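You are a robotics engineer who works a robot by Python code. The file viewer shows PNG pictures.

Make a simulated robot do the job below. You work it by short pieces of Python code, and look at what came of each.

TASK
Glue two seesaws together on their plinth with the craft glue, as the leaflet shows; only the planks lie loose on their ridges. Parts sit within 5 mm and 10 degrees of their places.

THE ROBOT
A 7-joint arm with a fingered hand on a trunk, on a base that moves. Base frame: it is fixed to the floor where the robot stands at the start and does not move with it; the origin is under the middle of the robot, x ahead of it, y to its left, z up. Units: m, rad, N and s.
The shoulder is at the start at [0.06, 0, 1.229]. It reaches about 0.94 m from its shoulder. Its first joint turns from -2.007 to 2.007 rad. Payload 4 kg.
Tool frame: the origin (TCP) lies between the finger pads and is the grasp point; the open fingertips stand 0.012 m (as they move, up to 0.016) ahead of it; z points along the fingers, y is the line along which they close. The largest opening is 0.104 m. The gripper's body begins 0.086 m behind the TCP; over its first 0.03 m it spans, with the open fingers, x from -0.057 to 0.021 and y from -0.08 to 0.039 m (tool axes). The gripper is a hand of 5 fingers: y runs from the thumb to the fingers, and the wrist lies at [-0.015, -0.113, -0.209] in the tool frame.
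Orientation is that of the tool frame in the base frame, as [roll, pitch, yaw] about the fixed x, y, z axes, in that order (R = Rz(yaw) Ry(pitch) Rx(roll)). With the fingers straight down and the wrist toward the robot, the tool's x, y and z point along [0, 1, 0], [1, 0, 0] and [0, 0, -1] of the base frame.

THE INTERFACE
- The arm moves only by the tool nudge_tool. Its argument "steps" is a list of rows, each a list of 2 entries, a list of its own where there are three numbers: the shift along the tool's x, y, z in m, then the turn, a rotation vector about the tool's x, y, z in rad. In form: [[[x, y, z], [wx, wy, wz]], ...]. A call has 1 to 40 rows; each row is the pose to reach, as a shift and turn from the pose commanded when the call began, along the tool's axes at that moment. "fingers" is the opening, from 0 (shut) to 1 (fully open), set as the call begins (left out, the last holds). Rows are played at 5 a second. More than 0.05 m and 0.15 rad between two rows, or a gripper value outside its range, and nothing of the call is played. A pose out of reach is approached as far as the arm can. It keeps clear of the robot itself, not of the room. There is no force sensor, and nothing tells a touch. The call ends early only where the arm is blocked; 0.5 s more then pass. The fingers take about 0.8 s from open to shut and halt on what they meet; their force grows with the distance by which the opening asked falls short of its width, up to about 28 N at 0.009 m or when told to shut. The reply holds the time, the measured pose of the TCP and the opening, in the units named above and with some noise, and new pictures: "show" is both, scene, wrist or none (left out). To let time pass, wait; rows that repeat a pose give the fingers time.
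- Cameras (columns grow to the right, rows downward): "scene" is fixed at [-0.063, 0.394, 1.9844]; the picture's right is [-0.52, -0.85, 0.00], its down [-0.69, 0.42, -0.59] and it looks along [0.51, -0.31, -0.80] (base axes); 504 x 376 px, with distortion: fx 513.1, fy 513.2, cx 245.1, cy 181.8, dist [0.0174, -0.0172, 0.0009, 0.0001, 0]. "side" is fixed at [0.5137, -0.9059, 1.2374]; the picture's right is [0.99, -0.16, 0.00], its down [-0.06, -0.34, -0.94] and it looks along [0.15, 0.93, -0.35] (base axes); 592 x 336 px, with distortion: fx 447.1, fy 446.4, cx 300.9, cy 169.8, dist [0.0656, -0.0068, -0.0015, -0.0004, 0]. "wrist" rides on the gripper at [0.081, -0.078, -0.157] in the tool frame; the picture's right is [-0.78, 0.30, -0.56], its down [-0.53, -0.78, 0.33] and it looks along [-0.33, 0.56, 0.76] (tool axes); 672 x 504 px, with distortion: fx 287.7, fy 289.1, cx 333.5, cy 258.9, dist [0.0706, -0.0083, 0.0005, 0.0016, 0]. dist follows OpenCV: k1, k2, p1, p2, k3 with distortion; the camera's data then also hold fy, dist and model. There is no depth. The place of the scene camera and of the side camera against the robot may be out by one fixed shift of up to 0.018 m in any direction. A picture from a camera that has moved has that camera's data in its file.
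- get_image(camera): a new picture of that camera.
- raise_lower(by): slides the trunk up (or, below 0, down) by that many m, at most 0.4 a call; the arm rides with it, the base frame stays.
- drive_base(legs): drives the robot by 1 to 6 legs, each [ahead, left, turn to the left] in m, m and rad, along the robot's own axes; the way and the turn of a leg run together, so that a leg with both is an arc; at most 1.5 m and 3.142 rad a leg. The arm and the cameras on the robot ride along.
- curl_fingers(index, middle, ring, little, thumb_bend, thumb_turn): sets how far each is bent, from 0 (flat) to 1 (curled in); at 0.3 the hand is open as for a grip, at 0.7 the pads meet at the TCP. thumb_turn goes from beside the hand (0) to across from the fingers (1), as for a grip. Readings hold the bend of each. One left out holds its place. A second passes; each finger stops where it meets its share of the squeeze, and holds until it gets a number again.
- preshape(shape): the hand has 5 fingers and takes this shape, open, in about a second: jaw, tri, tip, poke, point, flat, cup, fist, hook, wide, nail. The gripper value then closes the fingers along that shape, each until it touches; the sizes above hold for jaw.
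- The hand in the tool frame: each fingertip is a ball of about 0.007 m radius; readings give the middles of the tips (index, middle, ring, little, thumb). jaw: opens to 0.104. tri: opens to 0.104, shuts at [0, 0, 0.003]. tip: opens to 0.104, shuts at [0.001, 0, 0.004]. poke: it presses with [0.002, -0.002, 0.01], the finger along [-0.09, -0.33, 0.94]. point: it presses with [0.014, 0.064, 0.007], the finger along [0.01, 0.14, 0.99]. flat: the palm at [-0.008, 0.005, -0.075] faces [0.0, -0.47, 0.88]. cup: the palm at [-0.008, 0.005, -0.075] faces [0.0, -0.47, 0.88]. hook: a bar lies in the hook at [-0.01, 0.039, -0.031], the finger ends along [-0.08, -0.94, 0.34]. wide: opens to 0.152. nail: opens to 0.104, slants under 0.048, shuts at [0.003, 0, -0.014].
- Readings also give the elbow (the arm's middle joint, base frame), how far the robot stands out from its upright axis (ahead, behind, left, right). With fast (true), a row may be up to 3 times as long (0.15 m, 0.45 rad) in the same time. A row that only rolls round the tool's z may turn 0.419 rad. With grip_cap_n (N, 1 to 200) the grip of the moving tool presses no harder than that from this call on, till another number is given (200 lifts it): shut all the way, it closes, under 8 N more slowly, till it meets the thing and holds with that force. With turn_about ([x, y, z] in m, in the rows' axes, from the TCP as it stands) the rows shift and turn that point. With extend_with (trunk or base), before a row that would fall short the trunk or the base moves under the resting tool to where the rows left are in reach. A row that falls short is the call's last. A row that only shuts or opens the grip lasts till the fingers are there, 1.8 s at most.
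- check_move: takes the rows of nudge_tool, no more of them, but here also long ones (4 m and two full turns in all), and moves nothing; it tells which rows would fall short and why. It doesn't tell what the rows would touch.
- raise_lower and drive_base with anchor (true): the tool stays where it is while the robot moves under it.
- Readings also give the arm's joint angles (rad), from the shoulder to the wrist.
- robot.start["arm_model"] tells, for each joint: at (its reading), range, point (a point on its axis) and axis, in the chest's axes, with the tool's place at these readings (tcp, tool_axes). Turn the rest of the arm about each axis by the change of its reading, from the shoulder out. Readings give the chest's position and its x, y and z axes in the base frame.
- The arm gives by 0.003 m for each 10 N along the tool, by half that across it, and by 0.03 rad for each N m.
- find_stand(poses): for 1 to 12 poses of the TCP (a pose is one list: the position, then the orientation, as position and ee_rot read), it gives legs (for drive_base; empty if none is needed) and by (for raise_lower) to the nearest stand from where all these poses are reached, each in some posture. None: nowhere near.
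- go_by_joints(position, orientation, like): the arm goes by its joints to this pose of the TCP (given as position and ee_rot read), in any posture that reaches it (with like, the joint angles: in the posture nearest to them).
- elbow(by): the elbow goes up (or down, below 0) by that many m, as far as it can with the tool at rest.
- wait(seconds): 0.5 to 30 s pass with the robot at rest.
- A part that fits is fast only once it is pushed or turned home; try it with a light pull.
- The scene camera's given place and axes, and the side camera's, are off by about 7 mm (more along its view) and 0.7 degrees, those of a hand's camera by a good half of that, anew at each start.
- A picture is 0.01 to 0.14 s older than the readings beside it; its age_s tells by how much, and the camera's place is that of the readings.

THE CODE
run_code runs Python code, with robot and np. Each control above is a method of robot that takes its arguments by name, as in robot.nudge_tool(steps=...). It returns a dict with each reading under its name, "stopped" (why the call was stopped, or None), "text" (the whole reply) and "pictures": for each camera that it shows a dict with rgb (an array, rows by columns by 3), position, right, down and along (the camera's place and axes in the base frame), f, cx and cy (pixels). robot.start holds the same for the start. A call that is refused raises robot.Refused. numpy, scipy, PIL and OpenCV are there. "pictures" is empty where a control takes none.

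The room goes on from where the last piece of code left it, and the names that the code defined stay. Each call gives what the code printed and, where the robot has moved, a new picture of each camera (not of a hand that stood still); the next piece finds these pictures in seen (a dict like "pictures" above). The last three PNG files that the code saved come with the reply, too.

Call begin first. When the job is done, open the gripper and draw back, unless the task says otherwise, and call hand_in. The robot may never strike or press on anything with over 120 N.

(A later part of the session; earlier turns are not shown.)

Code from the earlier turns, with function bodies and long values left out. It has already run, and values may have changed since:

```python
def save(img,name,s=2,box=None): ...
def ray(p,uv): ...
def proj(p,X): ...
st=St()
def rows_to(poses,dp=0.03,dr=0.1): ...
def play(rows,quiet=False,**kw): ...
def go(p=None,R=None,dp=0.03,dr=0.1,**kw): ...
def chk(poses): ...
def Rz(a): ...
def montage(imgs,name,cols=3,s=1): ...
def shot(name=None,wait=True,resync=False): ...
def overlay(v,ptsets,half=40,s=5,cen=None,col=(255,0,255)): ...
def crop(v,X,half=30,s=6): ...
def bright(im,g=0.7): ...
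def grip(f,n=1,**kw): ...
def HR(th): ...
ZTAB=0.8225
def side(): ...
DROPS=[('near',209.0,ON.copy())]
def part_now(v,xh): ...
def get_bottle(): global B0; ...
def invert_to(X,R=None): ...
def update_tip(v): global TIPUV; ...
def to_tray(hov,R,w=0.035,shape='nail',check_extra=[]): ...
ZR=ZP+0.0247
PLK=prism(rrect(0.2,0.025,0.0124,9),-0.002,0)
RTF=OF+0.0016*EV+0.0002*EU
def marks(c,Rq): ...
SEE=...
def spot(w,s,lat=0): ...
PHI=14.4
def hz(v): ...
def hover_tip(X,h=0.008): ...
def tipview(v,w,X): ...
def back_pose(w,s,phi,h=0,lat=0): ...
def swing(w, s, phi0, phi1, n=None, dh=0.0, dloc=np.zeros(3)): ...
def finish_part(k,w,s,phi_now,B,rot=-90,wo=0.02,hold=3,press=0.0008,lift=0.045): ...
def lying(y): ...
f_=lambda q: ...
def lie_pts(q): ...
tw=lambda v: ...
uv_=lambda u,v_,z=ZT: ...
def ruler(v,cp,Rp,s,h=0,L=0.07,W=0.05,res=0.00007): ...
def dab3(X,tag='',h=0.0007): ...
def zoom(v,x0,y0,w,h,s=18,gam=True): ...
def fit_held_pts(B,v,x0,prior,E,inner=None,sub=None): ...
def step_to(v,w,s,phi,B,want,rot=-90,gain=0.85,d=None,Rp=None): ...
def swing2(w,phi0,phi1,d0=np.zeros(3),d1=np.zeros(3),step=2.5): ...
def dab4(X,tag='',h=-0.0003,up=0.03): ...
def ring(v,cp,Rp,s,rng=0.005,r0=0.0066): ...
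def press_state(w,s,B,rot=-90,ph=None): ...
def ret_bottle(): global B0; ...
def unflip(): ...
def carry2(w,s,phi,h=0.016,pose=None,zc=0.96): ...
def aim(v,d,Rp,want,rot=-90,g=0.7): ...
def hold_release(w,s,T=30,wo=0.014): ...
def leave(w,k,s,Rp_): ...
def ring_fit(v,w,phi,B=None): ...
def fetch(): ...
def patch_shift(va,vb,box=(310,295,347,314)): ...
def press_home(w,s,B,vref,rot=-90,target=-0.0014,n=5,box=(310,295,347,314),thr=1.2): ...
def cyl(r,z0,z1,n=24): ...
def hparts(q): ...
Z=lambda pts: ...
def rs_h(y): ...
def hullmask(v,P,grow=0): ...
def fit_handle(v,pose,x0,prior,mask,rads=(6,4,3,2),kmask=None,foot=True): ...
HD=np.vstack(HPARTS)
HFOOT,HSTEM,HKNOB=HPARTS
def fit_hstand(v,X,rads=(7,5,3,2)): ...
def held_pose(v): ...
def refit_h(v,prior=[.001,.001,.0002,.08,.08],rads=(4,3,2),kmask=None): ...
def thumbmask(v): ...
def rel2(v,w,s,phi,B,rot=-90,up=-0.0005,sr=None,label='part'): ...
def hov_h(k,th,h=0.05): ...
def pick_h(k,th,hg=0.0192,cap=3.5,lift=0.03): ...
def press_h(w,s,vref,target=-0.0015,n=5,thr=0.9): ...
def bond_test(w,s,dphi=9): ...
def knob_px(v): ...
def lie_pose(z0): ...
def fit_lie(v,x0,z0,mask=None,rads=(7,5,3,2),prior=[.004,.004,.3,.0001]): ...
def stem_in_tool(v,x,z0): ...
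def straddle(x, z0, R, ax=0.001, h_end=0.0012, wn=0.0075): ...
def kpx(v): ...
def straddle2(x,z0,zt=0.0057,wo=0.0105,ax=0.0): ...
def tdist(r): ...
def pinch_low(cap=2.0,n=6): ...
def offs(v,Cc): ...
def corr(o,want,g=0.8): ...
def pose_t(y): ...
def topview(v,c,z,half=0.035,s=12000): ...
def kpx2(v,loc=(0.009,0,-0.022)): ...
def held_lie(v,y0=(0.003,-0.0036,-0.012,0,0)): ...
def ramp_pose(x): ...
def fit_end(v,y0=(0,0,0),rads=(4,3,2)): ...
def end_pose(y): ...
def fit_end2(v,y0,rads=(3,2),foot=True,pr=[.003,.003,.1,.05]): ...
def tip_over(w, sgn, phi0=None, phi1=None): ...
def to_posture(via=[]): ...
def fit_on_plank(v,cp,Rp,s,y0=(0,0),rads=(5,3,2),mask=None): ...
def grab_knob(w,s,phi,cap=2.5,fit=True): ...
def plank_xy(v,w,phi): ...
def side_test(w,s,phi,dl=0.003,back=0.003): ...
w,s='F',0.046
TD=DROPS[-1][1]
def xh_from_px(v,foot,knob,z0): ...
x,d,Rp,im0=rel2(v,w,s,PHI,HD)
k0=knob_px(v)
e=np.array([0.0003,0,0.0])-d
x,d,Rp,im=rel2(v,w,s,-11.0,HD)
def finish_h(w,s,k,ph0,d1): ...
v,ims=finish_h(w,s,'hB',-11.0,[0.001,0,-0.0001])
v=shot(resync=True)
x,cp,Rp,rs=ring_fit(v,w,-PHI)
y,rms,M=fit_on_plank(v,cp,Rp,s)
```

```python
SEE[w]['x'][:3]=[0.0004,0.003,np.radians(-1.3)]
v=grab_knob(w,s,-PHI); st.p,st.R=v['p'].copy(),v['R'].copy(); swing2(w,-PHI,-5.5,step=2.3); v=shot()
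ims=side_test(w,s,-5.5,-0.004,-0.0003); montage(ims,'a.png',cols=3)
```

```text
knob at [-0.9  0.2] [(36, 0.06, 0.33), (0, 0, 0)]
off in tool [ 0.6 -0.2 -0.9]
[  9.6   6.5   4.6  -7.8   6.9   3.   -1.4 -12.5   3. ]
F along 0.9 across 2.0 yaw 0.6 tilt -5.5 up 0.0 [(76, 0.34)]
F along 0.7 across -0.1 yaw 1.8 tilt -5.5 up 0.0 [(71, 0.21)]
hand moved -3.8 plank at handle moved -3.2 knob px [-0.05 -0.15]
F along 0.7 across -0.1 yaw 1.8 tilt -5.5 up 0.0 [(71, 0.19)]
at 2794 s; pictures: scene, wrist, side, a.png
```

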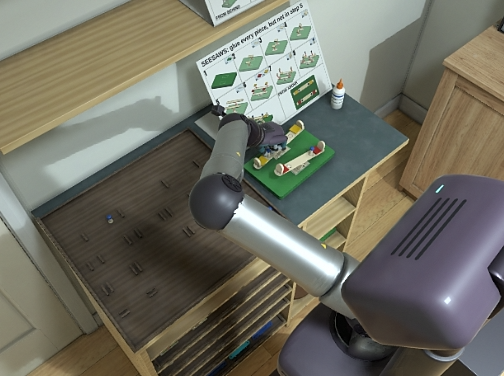

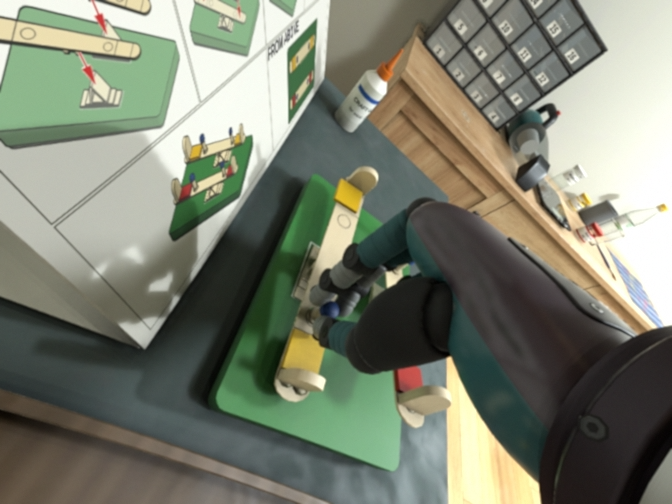

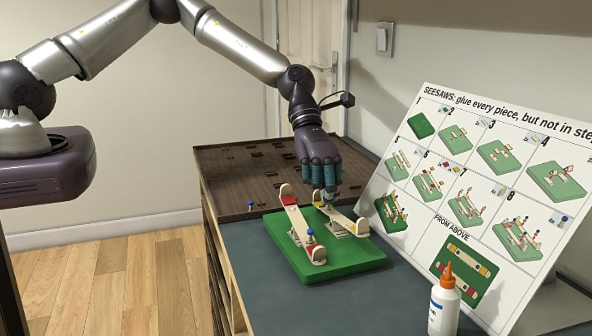

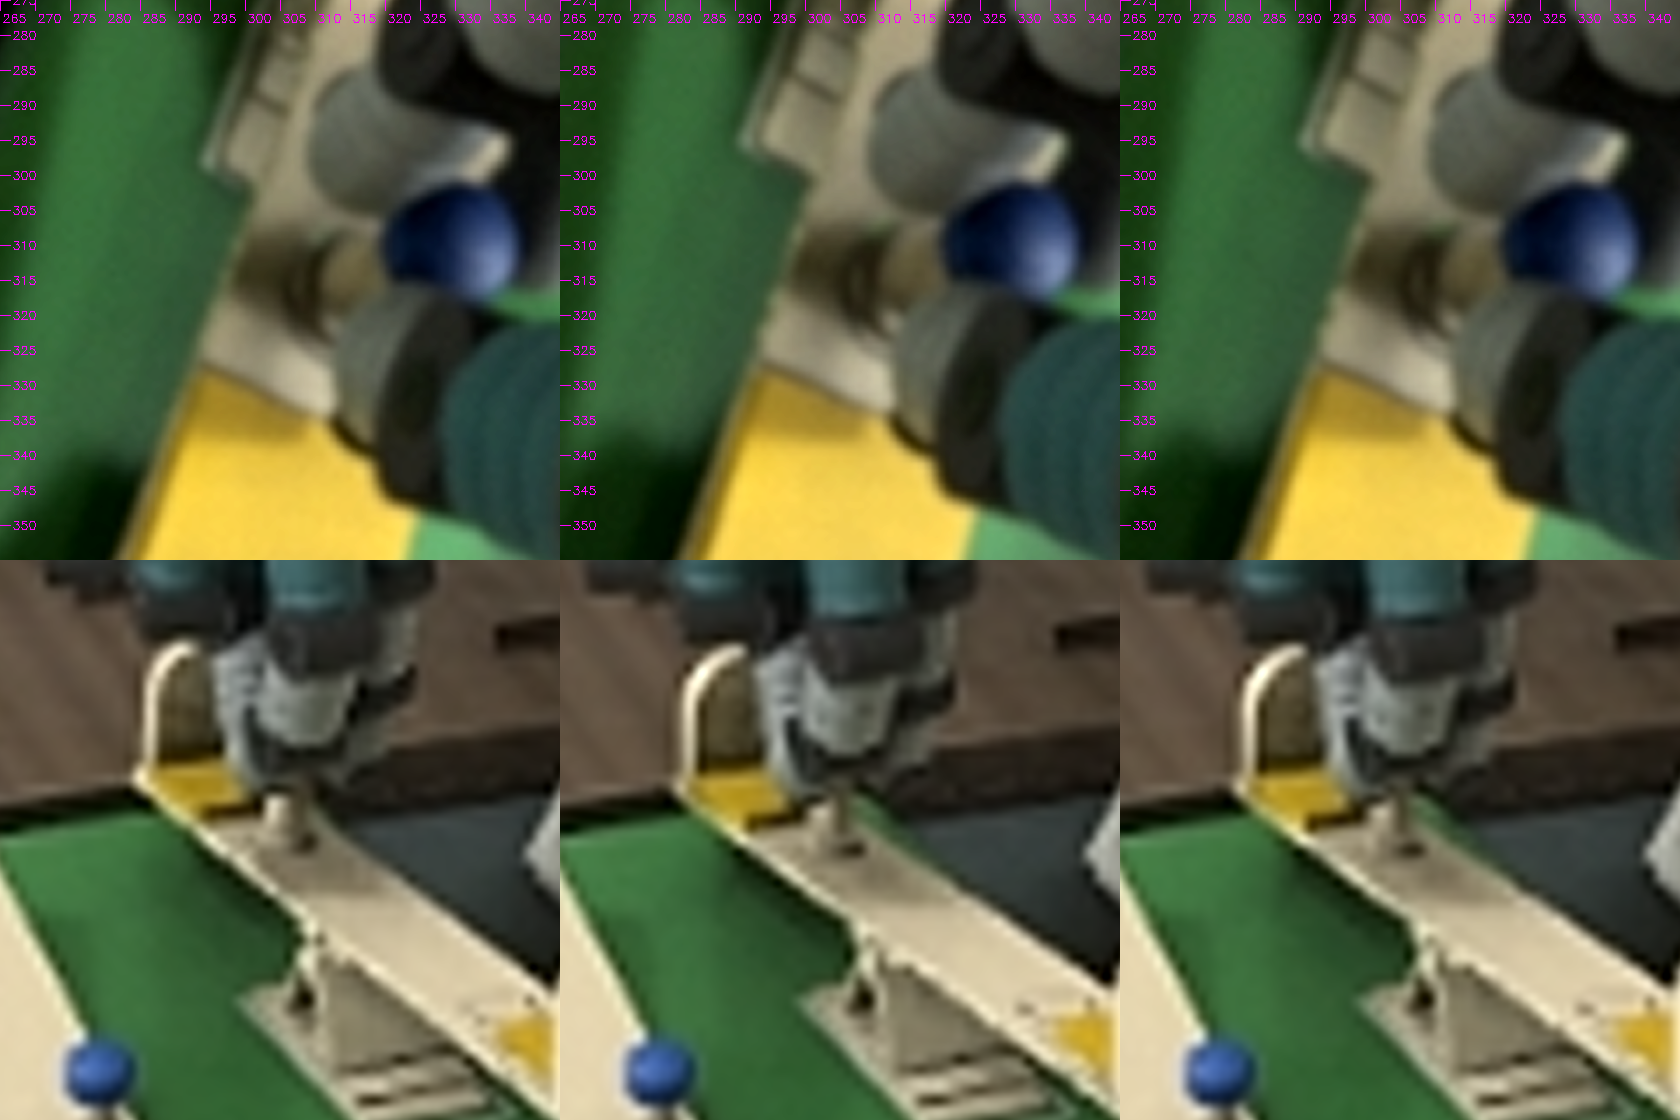

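```python
def turn_about(c,deg,shift=np.zeros(3),n=2):
    rows=[(c+Rz(deg*f)@(st.p-c)+np.array(shift)*f,Rz(deg*f)@st.R) for f in np.linspace(0,1,n+1)[1:]]; return play(rows,quiet=True)
turn_about(np.r_[RTF[:2],ZR],-1.5); SEE[w]['x'][:3]=[0.0005,0.0,np.radians(0.0)]
swing2(w,-5.5,-PHI+0.9,step=2.3); v=shot(); x,cp,Rp=plank_xy(v,w,-PHI)
grip(0.022/0.104); go(st.p+0.02*Rp[:,2],dp=0.005,quiet=True); go(st.p+[0,0,0.05],dp=0.012,quiet=True); v=shot(resync=True)
x,cp,Rp,rs=ring_fit(v,w,-PHI); y,rms,M=fit_on_plank(v,cp,Rp,s); print('handle along, across',np.round([y[0]*1000,-y[1]*1000],1),rms); xF=x
montage([bright(overlay(v,M+[PLK@Rp.T+cp]+marks(cp,Rp),110,4,cen=proj(v,cp+Rp[:,0]*0.02)[0])),bright(crop(side(),spot(w,0),55,8))],'a.png',cols=2)
```

```text
F along 1.5 across -0.3 yaw -0.1 tilt -14.4 up 0.0 [(83, 0.27)]
F along 3.0 across -0.9 yaw -0.6 tilt -14.3 up -0.0 [(103, 0.09)]
   rings [(np.float64(0.6), np.float64(-0.4), 0.07), (np.float64(-1.0), np.float64(0.4), 0.1)]
handle along, across [-1.3 -0.6] [(33, -0.22, 0.27), (0, 0, 0)]
at 2801 s; pictures: scene, wrist, side, a.png
```

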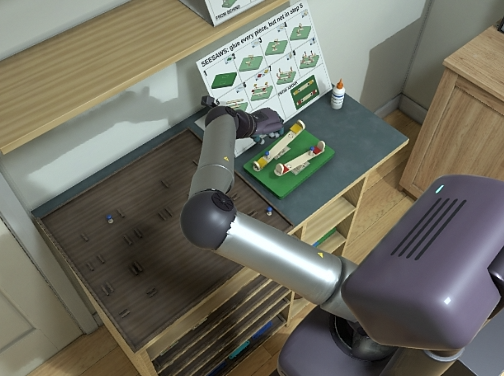

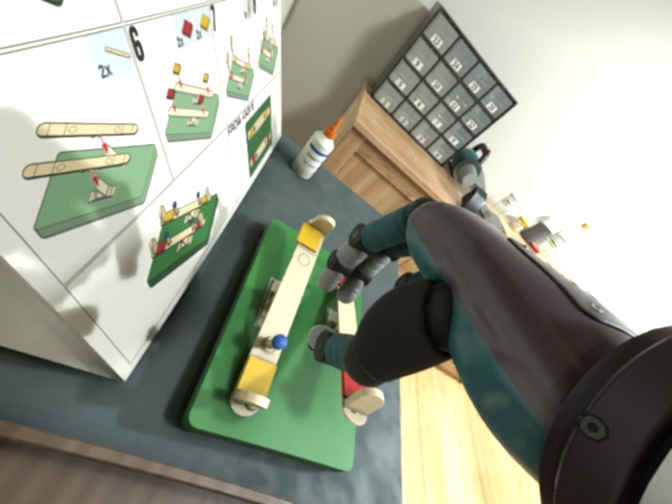

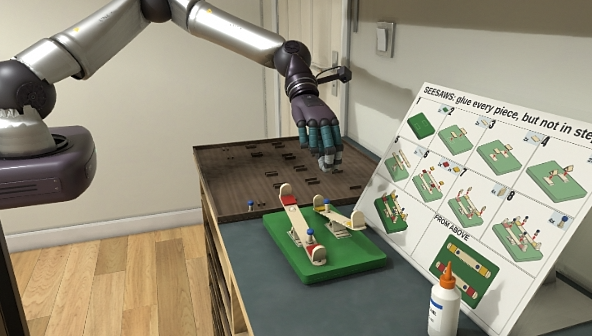

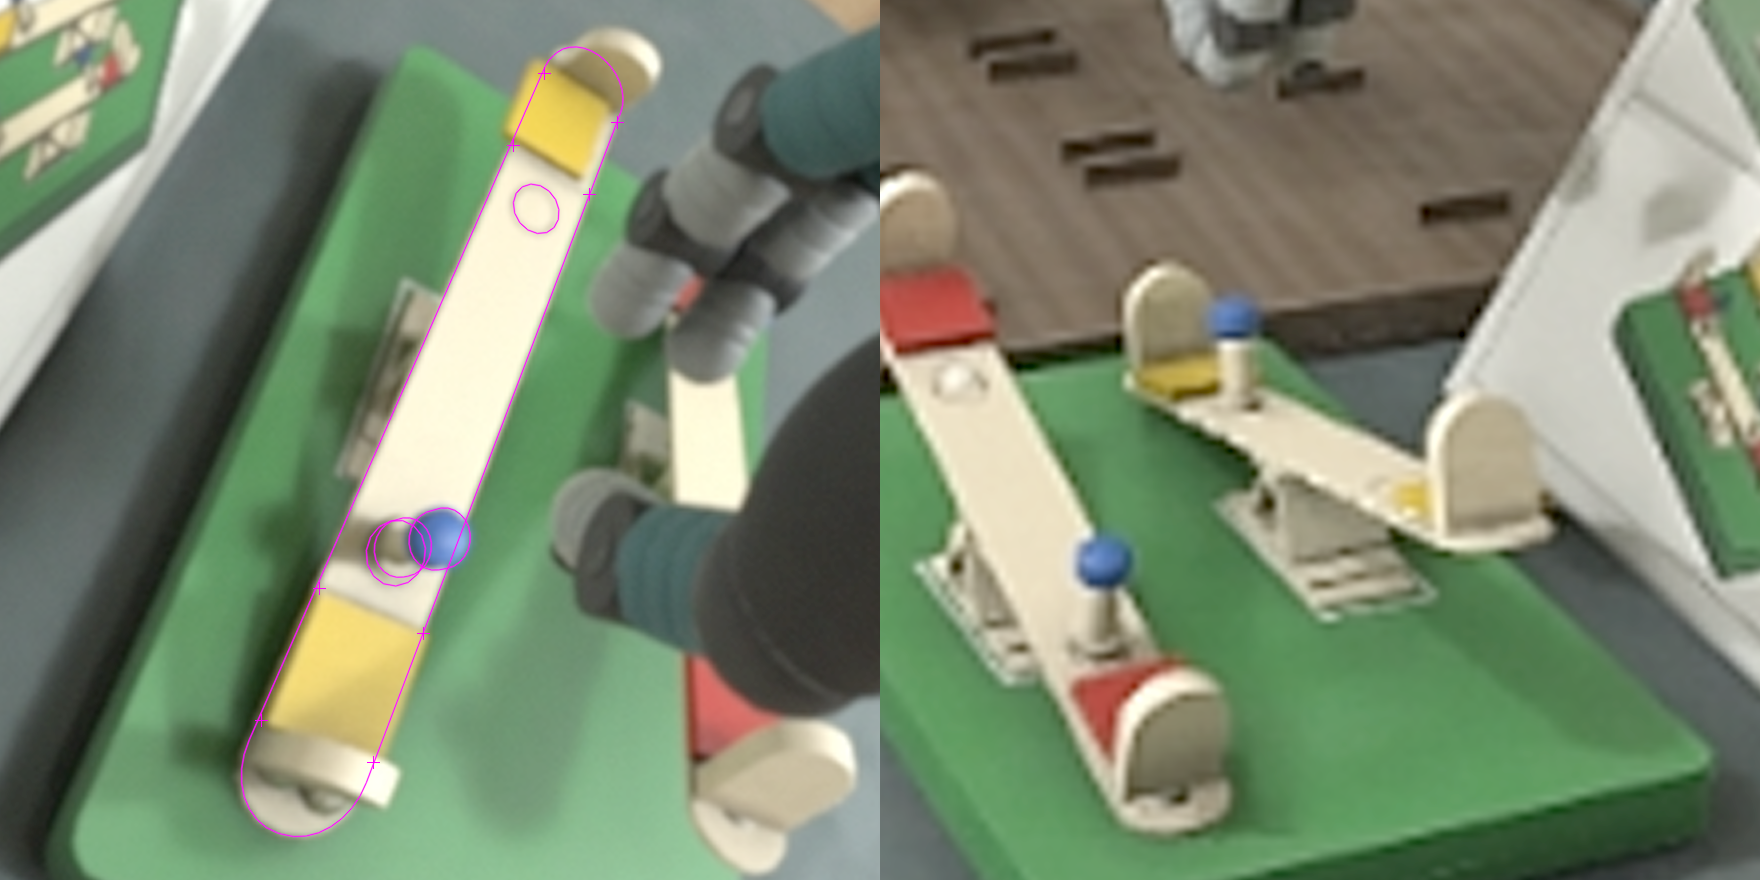

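```python
SEE['F']['x']=np.array([0.0022,-0.0003,np.radians(-0.5),np.radians(-PHI),0])
B0=np.array([0.7828,-0.465,ZTAB])
to_posture(); i0=get_bottle(); print(st.last['joint angles'])
w,s='F',-0.046; X=spot(w,s,0.005)
v=invert_to(X+[0,0,0.008]); update_tip(v); v=hover_tip(X,0.011); im=tipview(v,w,X)
montage([bright(im),bright(crop(side(),X+[0,0,0.02],45,8))],'a.png',cols=2); save(bright(crop(v,np.r_[RTF[:2],ZR],40,10)),'b.png',s=1)
```

```text
before [0.223, 0.028, -0.398, 2.023, 0.646, 0.639, -1.059]
posture [-0.36, 0.07, -1.016, 2.016, -2.417, -0.674, 2.016] None
every row is in reach
t 2814.4 pos [ 0.6646 -0.5191  0.9799] err mm [0.3 1.7 0.2] rot 0.0023 w 0.0235
bottle [ 0.7845 -0.4641  0.8223] [ 0.0017  0.0009 -0.0002] 0.2930980829639651
w 0.0316 prior tip [ 0.06   -0.002  -0.0118] fit (array([ 0.0612, -0.0014, -0.0126]), array([ 0.9764, -0.0121, -0.2156]), 0.18212824107661163)
[0.812, 1.344, -0.377, 1.037, -0.679, -0.937, 2.218]
t 2831.5 pos [ 0.7556 -0.2407  1.0082] err mm [-0.9  0.9 -0.3] rot 0.0016 w 0.0281
[0.093, 1.251, -1.302, 1.517, -0.756, -1.763, -0.056] [0.4821, 0.01, 1.1935]
tip px far [239.4447 240.4776] [254.7781 253.8482]
tip-X [ 2.1 -0.1  6.6]
at 2835 s; pictures: scene, wrist, side, a.png, b.png
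```

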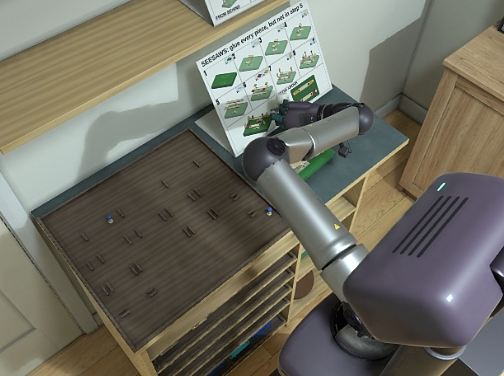

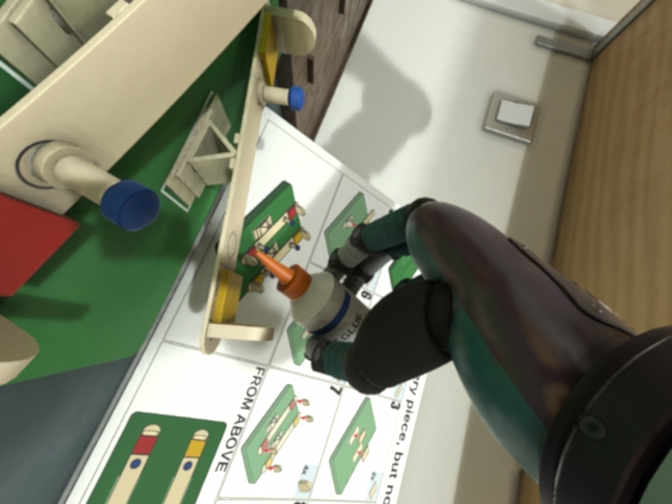

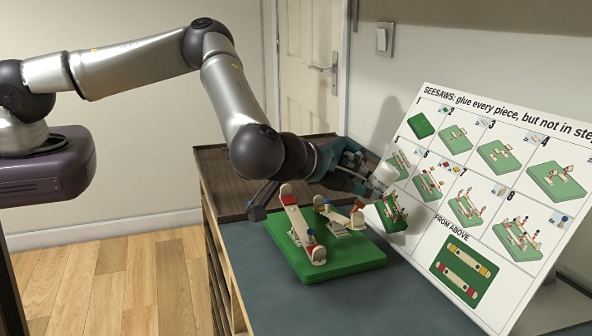

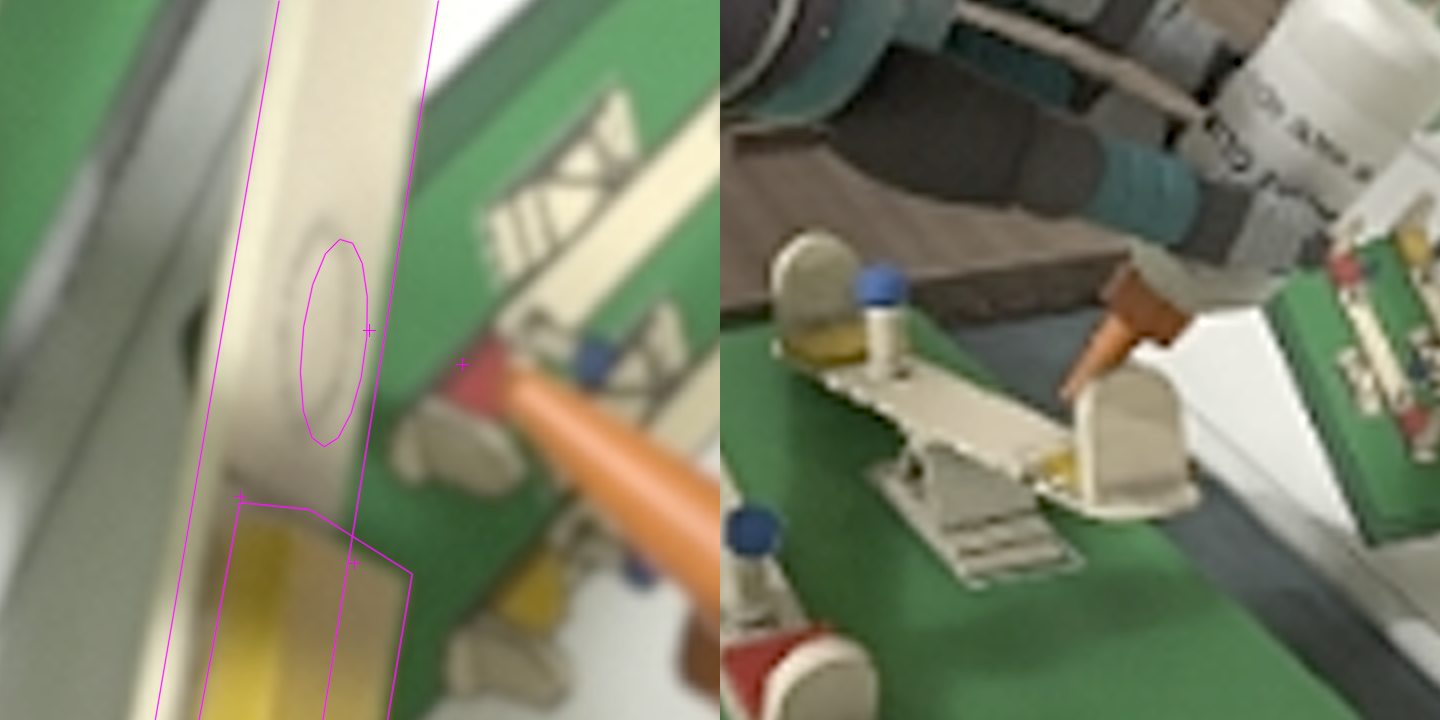

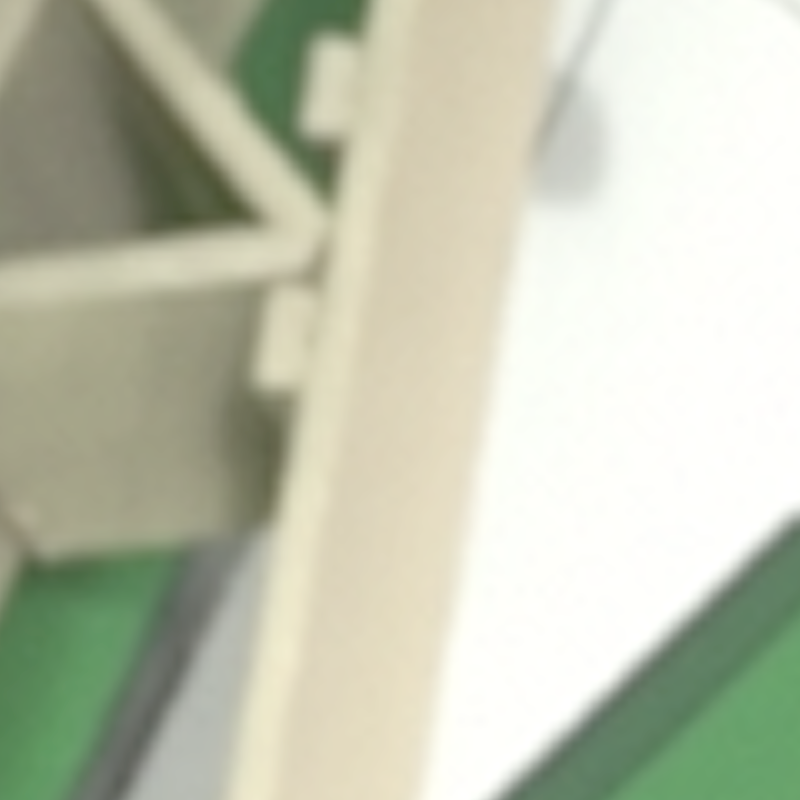

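```python
cc_=np.round(proj(v,X)[0]); uv=cc_-45+np.array([507,379])/8; print(uv)
tw0=v['p']+v['R']@st.tip; d_=ray(v,uv)[0]; Xt=v['position']+d_*((tw0-v['position'])@d_); st.tip=v['R'].T@(Xt-v['p']); TIPUV=uv; print(st.tip)
ims,v=dab4(X,'F right handle',h=-0.0018); TD=DROPS[-1][1]; montage([bright(i) for i in ims],'a.png',cols=3)
```

```text
[255.375 251.375]
[ 0.0616 -0.0002 -0.0132]
dab F right handle 2838.0 off mm [ 1.2 -0.6 -2. ]
at 2840 s; pictures: scene, wrist, side, a.png
```

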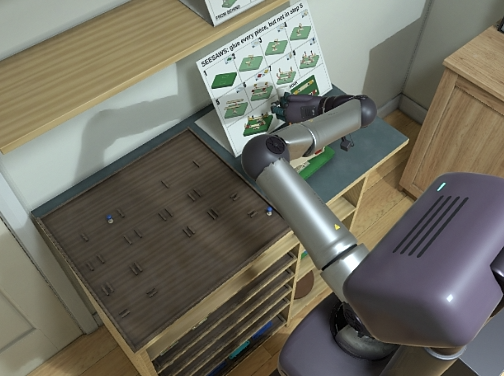

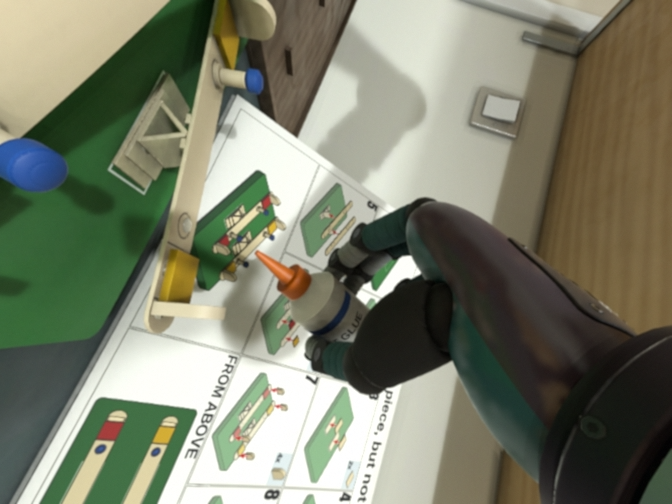

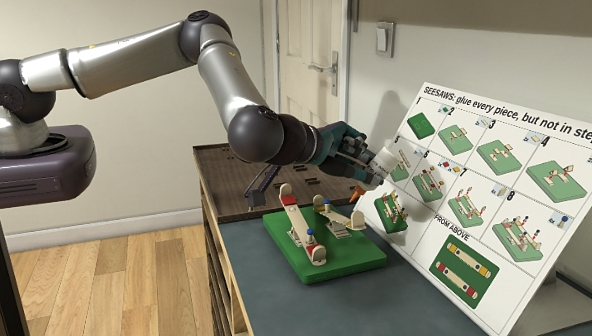

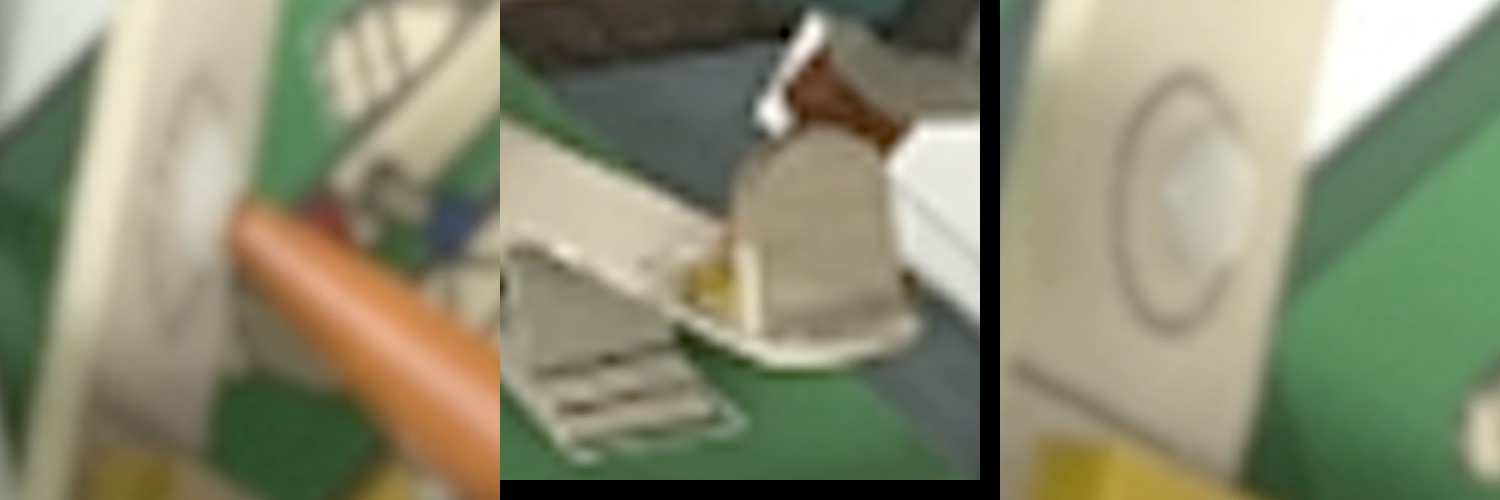

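```python
ib=ret_bottle()
k='hA'; th=-20; hv,Rh=hov_h(k,th)
r=to_tray(hv,Rh,w=0.026,shape='tri'); ims,v=pick_h(k,th,hg=0.0203,cap=2.5,lift=0.03); print(st.last['joint angles'])
montage(ims,'a.png',cols=5)
```

```text
base [ 0.7889 -0.4594  0.8328] axis [-0.0435 -0.0082  0.999 ] e 0.17846298037615327
bottle at [ 0.7842 -0.4608  0.8223] [-0.0008  0.0004  1.    ] 0.3128384518135192 t 2851.6
hA seen [-0.  1.] [(33, 0.16, 0.18), (21, -0.02, 0.23)] [  8.6  20.2   4.2  -8.5  20.    4.3   0.1 -19.5   3.9]
open: base in tool [ 0.5  0.7 23.8] [(39, 0.18, 0.24), (22, -0.05, 0.29)]
closed w 0.0028 tips [  9.5   7.8   5.5  -8.5   7.9   4.3  -0.2 -11.5   3.6] base z 23.9
in hand [-4.1  1.  23.8] [ -1.  -10.3] [(27, 0.01, 0.4), (12, 0.04, 0.28)] tips [  9.5   7.8   5.5  -0.9 -11.6   3.1]
[  9.5   7.8   5.5  -8.9   7.2   3.   -0.9 -11.6   3.1] 2866.0
[-0.665, 1.066, -0.457, 1.065, -0.218, 0.71, 1.168]
at 2866 s; pictures: scene, wrist, side, a.png
```

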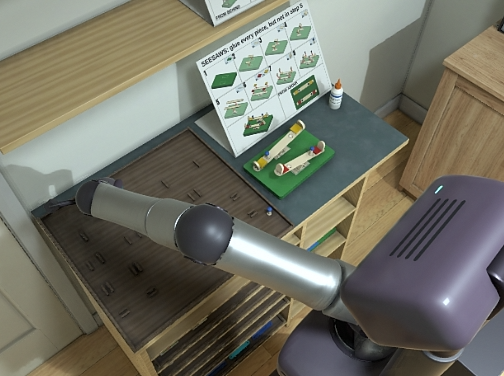

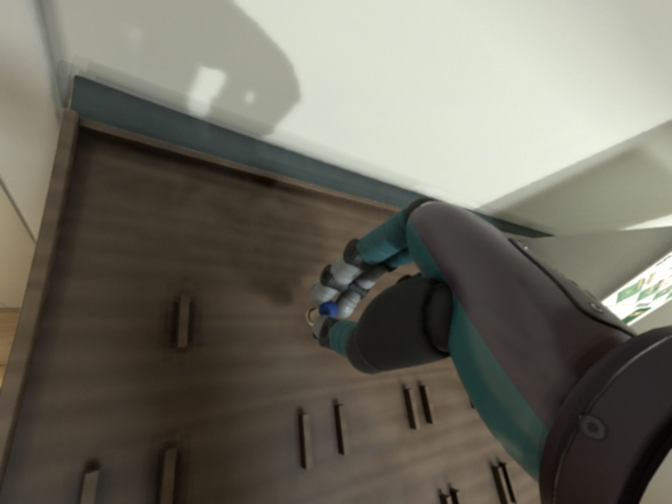

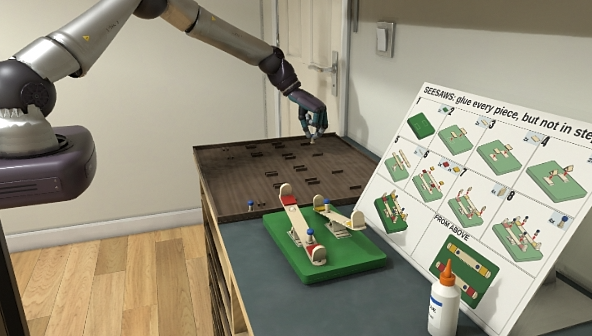

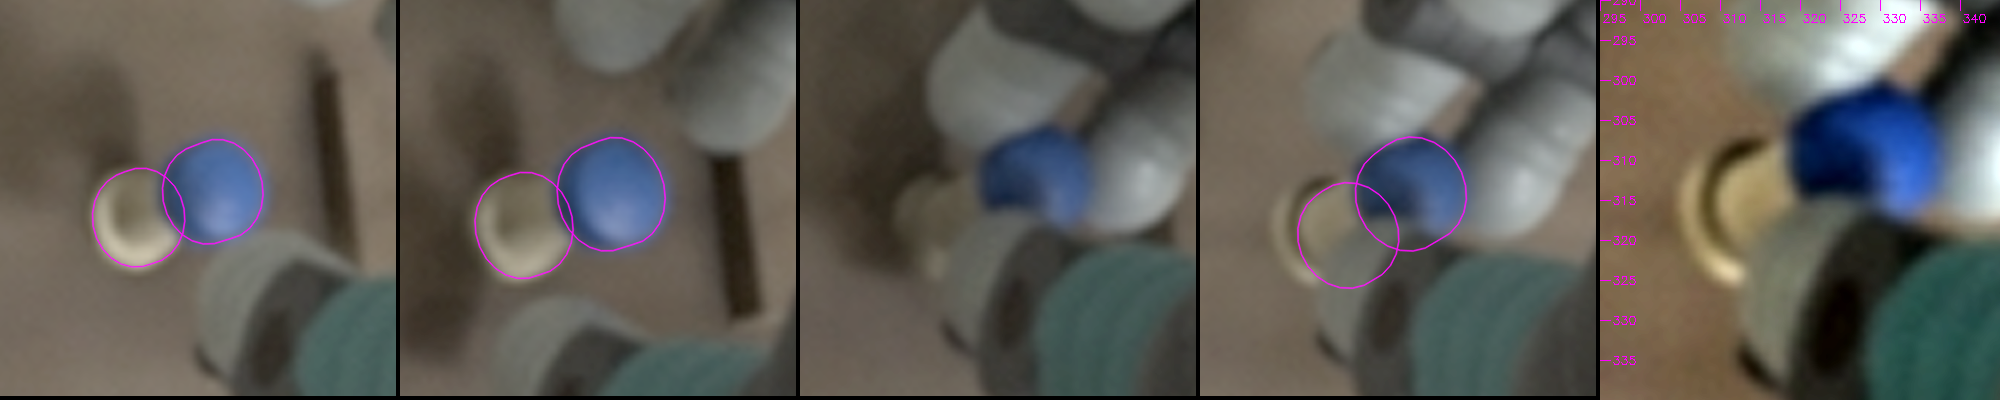

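```python
st.xh=xh_from_px(v,(313.2,316.3),(328.5,309.3),0.0238); print(np.round(st.xh[:3]*1000,1),np.degrees(st.xh[3:]))
c,Rq=part_now(v,st.xh); im0=bright(overlay(v,[HKNOB@Rq.T+c,HFOOT@Rq.T+c],25,11)); kA=knob_px(v)
pA_,RA_=back_pose(w,s,-PHI,0.014)
poses=[(np.r_[st.p[:2],0.92],st.R),(np.array([0.665,-0.02,0.975]),HR(-55)),(np.r_[pA_[:2],0.975],RA_),(pA_,RA_)]
c_=chk(poses+[back_pose(w,s,ph,0) for ph in (-PHI,0,PHI)]); assert c_.startswith('every'),c_
rows=rows_to(poses[:3],0.045,0.14); sp,sR=st.p,st.R; st.p,st.R=poses[2]; rows+=rows_to([poses[3]],0.015); st.p,st.R=sp,sR
r=play(rows,quiet=True); assert st.ok; print(r['joint angles']); v=shot(resync=True); print('knob',kA,knob_px(v))
x,d,Rp,im=rel2(v,w,s,-PHI,HD); print(v['clock'],'age',v['clock']-TD); c,Rq=part_now(v,st.xh)
montage([im0,bright(im),bright(overlay(v,[HKNOB@Rq.T+c,HFOOT@Rq.T+c],25,11))],'a.png',cols=3)
```

```text
[-0.4 -0.3 23.8] [ 3.8077 -0.3596  0.    ]
[-0.312, 1.084, -0.935, 1.484, -0.272, 0.606, 1.611]
knob (array([329.507 , 308.7134]), np.float64(208.5625)) (array([328.7313, 307.8199]), np.float64(162.4375))
F along 2.2 across -1.0 yaw -0.5 tilt -14.4 up -0.0 [(143, 0.2)]
   part t 2871: along -0.1 across 1.8 up 11.5 | roll 0.1 pitch 0.3 yaw 0.0 | ring 0.4 0.2 0.21
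2871.1 age 33.09999999999991
at 2871 s; pictures: scene, wrist, side, a.png
```

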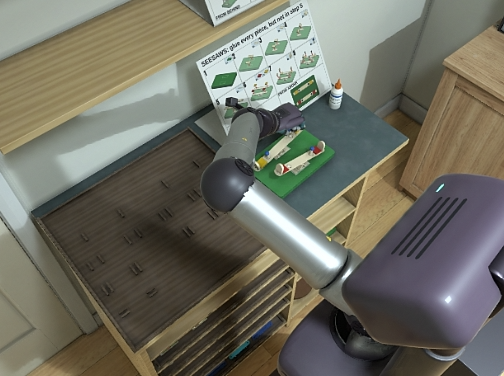

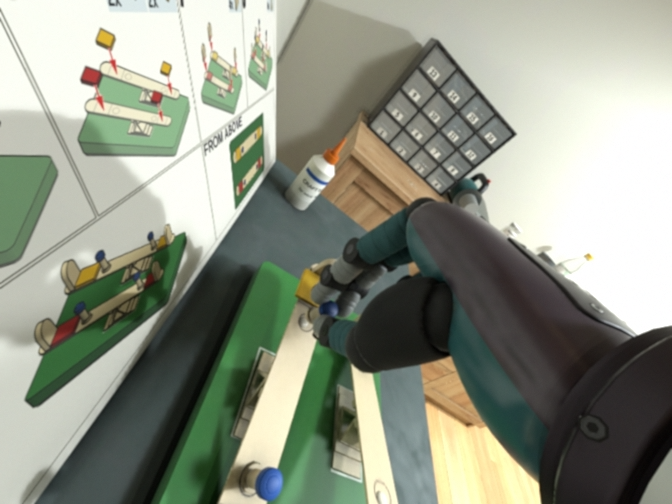

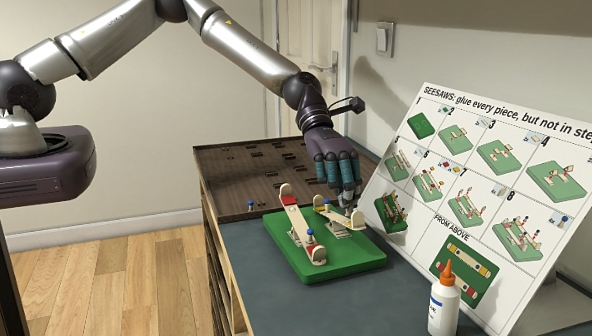

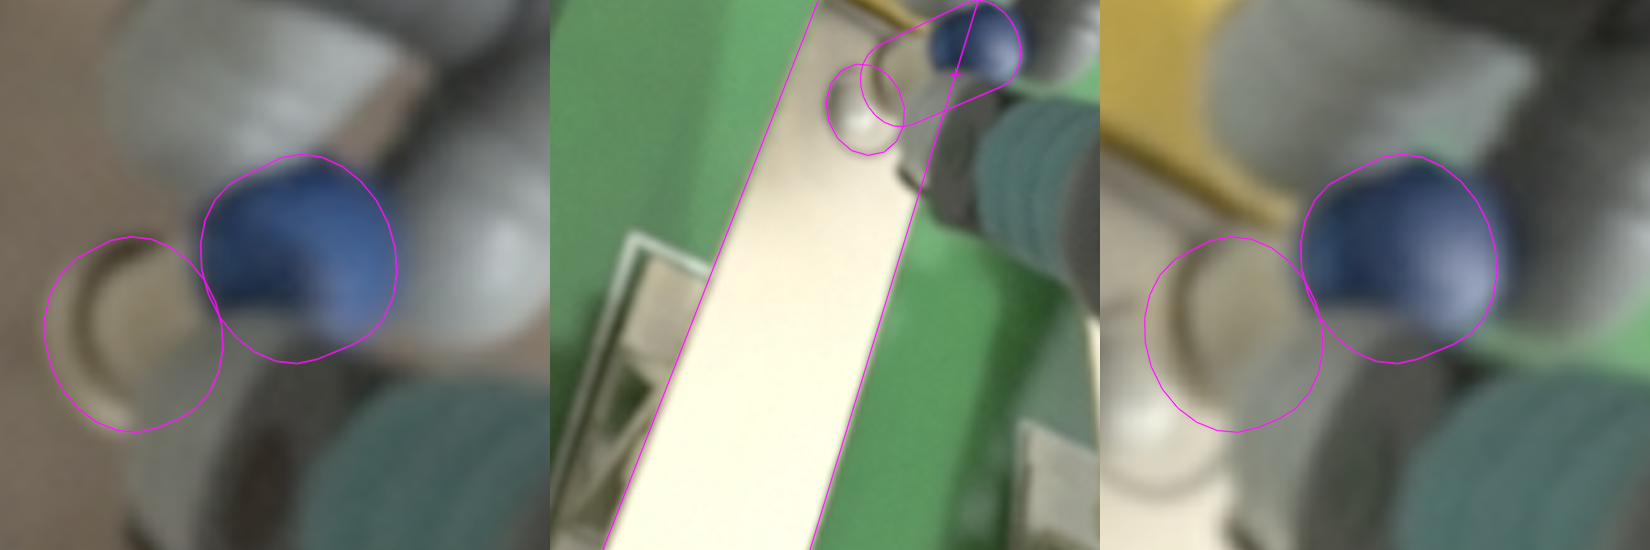

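```python
v=aim(v,d,Rp,[0.0,0,0.004]); x,d,Rp,im0=rel2(v,w,s,-PHI,HD,sr=s); k0=knob_px(v)
e=np.array([0.0,0,0.0])-d; e[:2]*=0.85; e[:2]=np.clip(e[:2],-0.0015,0.0015)
r=swing2(w,-PHI,11.0,d0=e,d1=[-0.0026,0,0],step=2.6); SEE[w]['x'][0]=-0.0004; v=shot(); x,d,Rp,im=rel2(v,w,s,11.0,HD); print('knob',np.round(knob_px(v)[0]-k0[0],2),v['clock']-TD,np.round(v['tips'][[0,4]].ravel()*1000,1))
c,Rq=part_now(v,st.xh); cp=c-Rp@(d+[s,0,0])
montage([bright(im0),bright(overlay(v,[HD@Rq.T+c,PLK@Rp.T+cp]+marks(cp,Rp),35,8,cen=proj(v,c)[0])),bright(overlay(v,[PLK@Rp.T+cp]+marks(cp,Rp),56,5,cen=proj(v,cp+0.046*Rp[:,0])[0]))],'a.png',cols=3)
```

```text
F along 2.2 across -0.5 yaw -0.4 tilt -14.4 up -0.0 [(143, 0.25)]
   part t 2873: along -0.9 across 0.2 up 4.2 | roll -0.2 pitch -0.0 yaw -0.2 | ring 0.2 0.4 0.09
F along -0.4 across -1.0 yaw -0.9 tilt 11.0 up -0.0 [(147, 0.54)]
   part t 2876: along 1.4 across 1.3 up 2.4 | roll 0.0 pitch 0.0 yaw 0.3 | ring -1.8 0.0 0.22
knob [1.45 1.22] 37.80000000000018 [ 10.1   6.9   4.1   0.2 -11.8   2.8]
at 2876 s; pictures: scene, wrist, side, a.png
```

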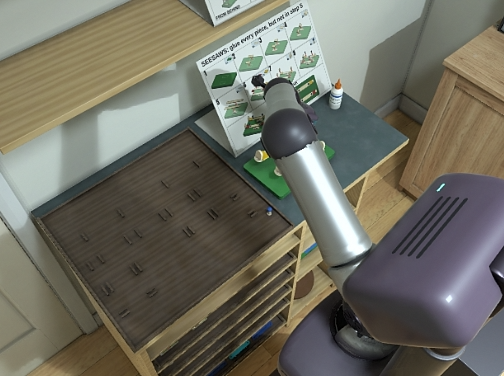

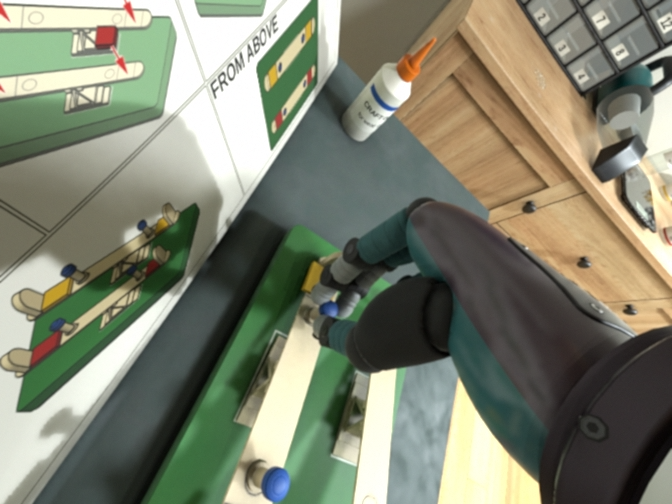

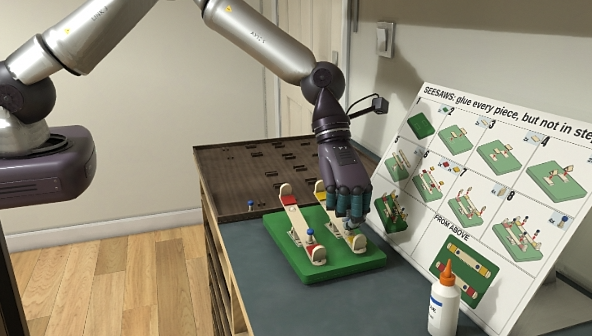

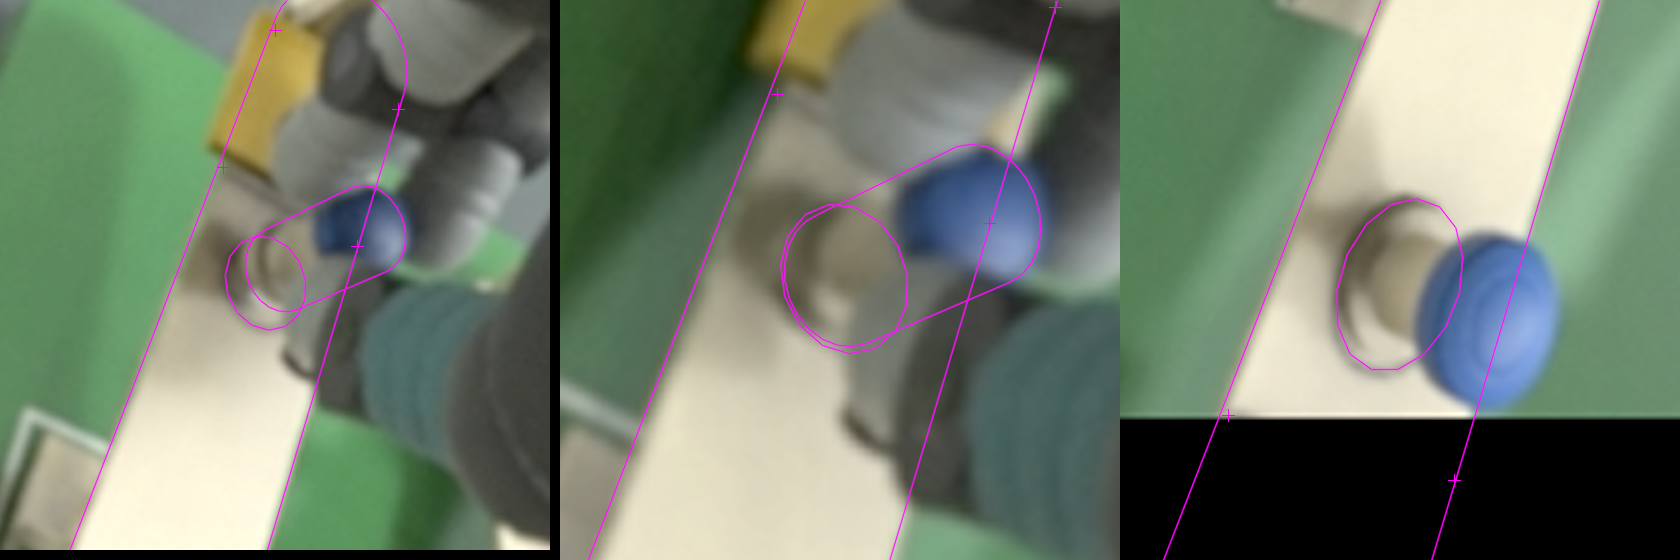

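```python
v,ims=finish_h(w,s,'hA',11.0,[-0.0017,0.0011,-0.0031]); montage(ims[-4:],'a.png',cols=4)
```

```text
F along -0.4 across -1.2 yaw -1.0 tilt 14.4 up -0.0 [(147, 0.49)]
   part t 2877: along 0.2 across 0.3 up 0.1 | roll 0.2 pitch -0.2 yaw 0.7 | ring -2.4 0.2 0.22
   over rest [-2.4  1.2 -0.4] err [-2.1 -0.8  3.4] tips [ 10.1   6.9   4.1   0.2 -11.8   2.8]
   knob shift [ 0.85 -0.12] 39.30000000000018
F along -0.4 across -1.0 yaw -0.8 tilt 14.4 up -0.0 [(144, 0.62)]
   part t 2878: along 0.1 across 0.2 up -1.1 | roll 0.2 pitch -0.2 yaw 0.7 | ring -2.0 0.2 0.22
   over rest [-2.   1.  -1.6] err [-1.7 -1.1  3.2] tips [ 10.1   6.9   4.1   0.2 -11.8   2.8]
   knob shift [ 1.76 -0.27] 40.0
at 2883 s; pictures: scene, wrist, side, a.png
```

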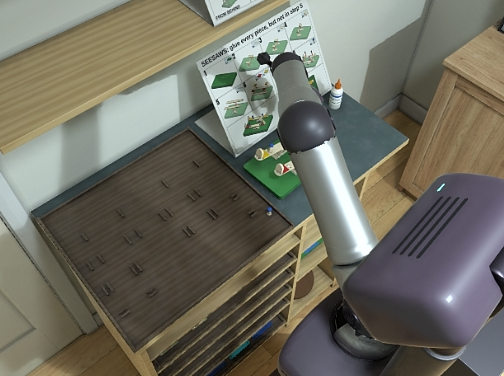

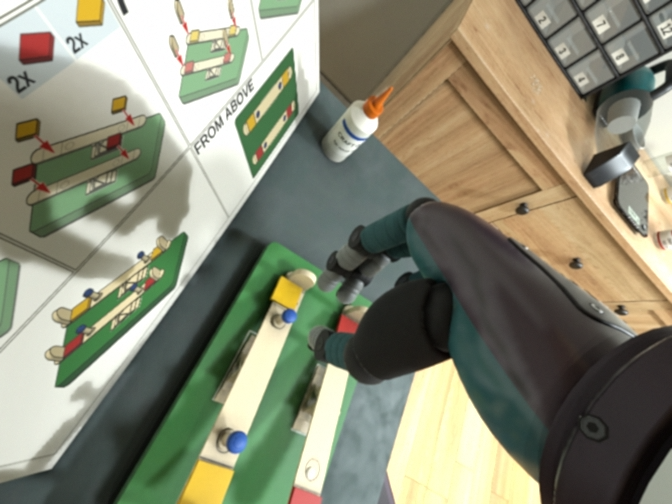

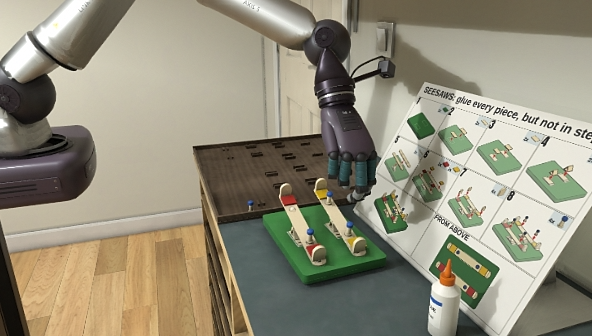

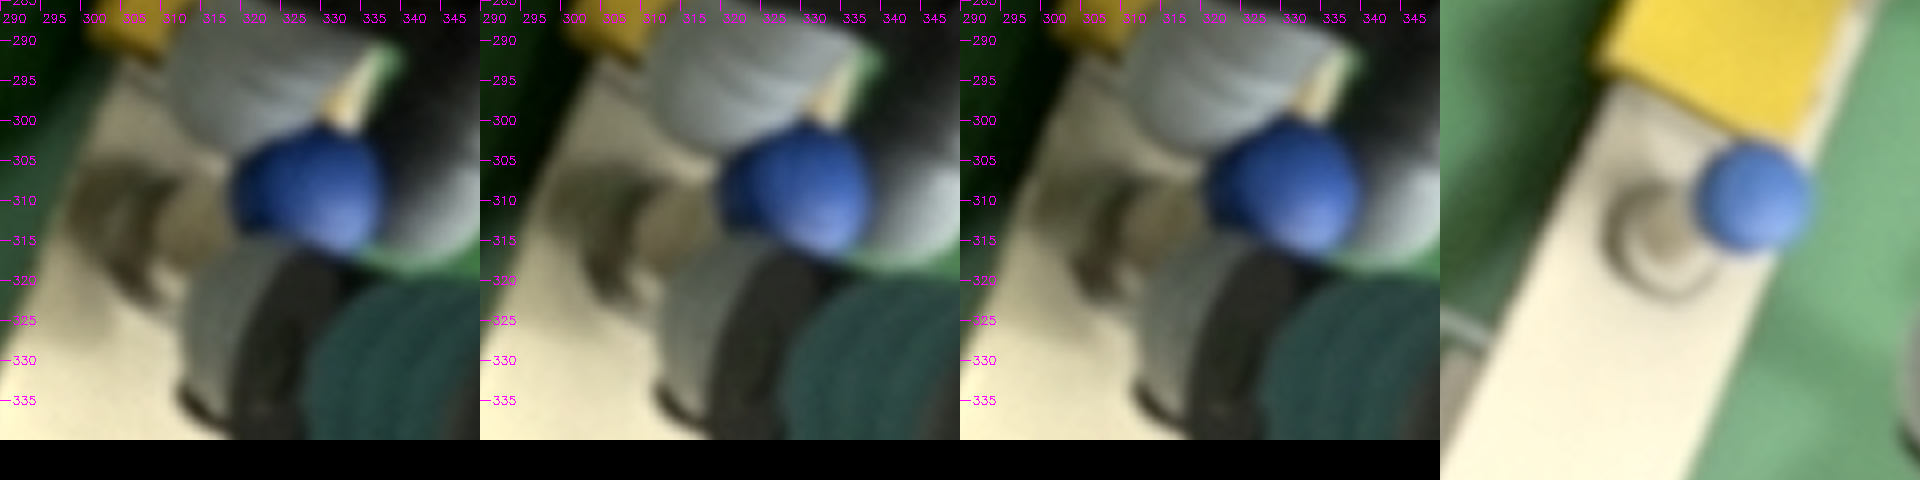

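```python
SEE['F']['x']=np.array([-0.002,-0.0008,np.radians(-0.8),np.radians(PHI),0])
B0=np.array([0.7862,-0.4603,ZTAB])
to_posture(); i0=get_bottle(); print(st.last['joint angles']); tip_nom=st.tip.copy()
w,s='N',0.046; X=spot(w,0.041,0.005)
v=invert_to(X+[0,0,0.008]); update_tip(v); v=hover_tip(X,0.011); im=tipview(v,w,X); print(st.tip-tip_nom)
montage([bright(im),bright(crop(side(),X+[0,0,0.02],45,8))],'a.png',cols=2)
```

```text
before [0.759, 0.037, 0.147, 2.021, 0.621, 0.625, -1.037]
posture [-0.302, 0.059, -0.951, 2.018, -2.428, -0.667, 2.023] None
every row is in reach
t 2894.8 pos [ 0.6659 -0.5153  0.9774] err mm [-1.8  0.8 -2.3] rot 0.0091 w 0.0197
bottle [ 0.7863 -0.4589  0.8219] [ 0.0001  0.0014 -0.0006] 0.3096044296304399
w 0.0305 prior tip [ 0.0568 -0.002  -0.0111] fit (array([ 0.0577, -0.001 , -0.0114]), array([ 0.9759,  0.0033, -0.218 ]), 0.19209393864900903)
[0.806, 1.323, -0.367, 1.061, -0.682, -0.934, 2.203]
t 2911.9 pos [ 0.6661 -0.1785  1.0049] err mm [-0.3  0.3  0. ] rot 0.0076 w 0.029
[0.016, 0.887, -1.087, 1.925, -1.086, -1.655, -0.4] [0.4161, 0.0273, 1.3024]
tip-X [-0.7 -0.1 12. ]
[-0.     -0.0004  0.0002]
at 2916 s; pictures: scene, wrist, side, a.png
```

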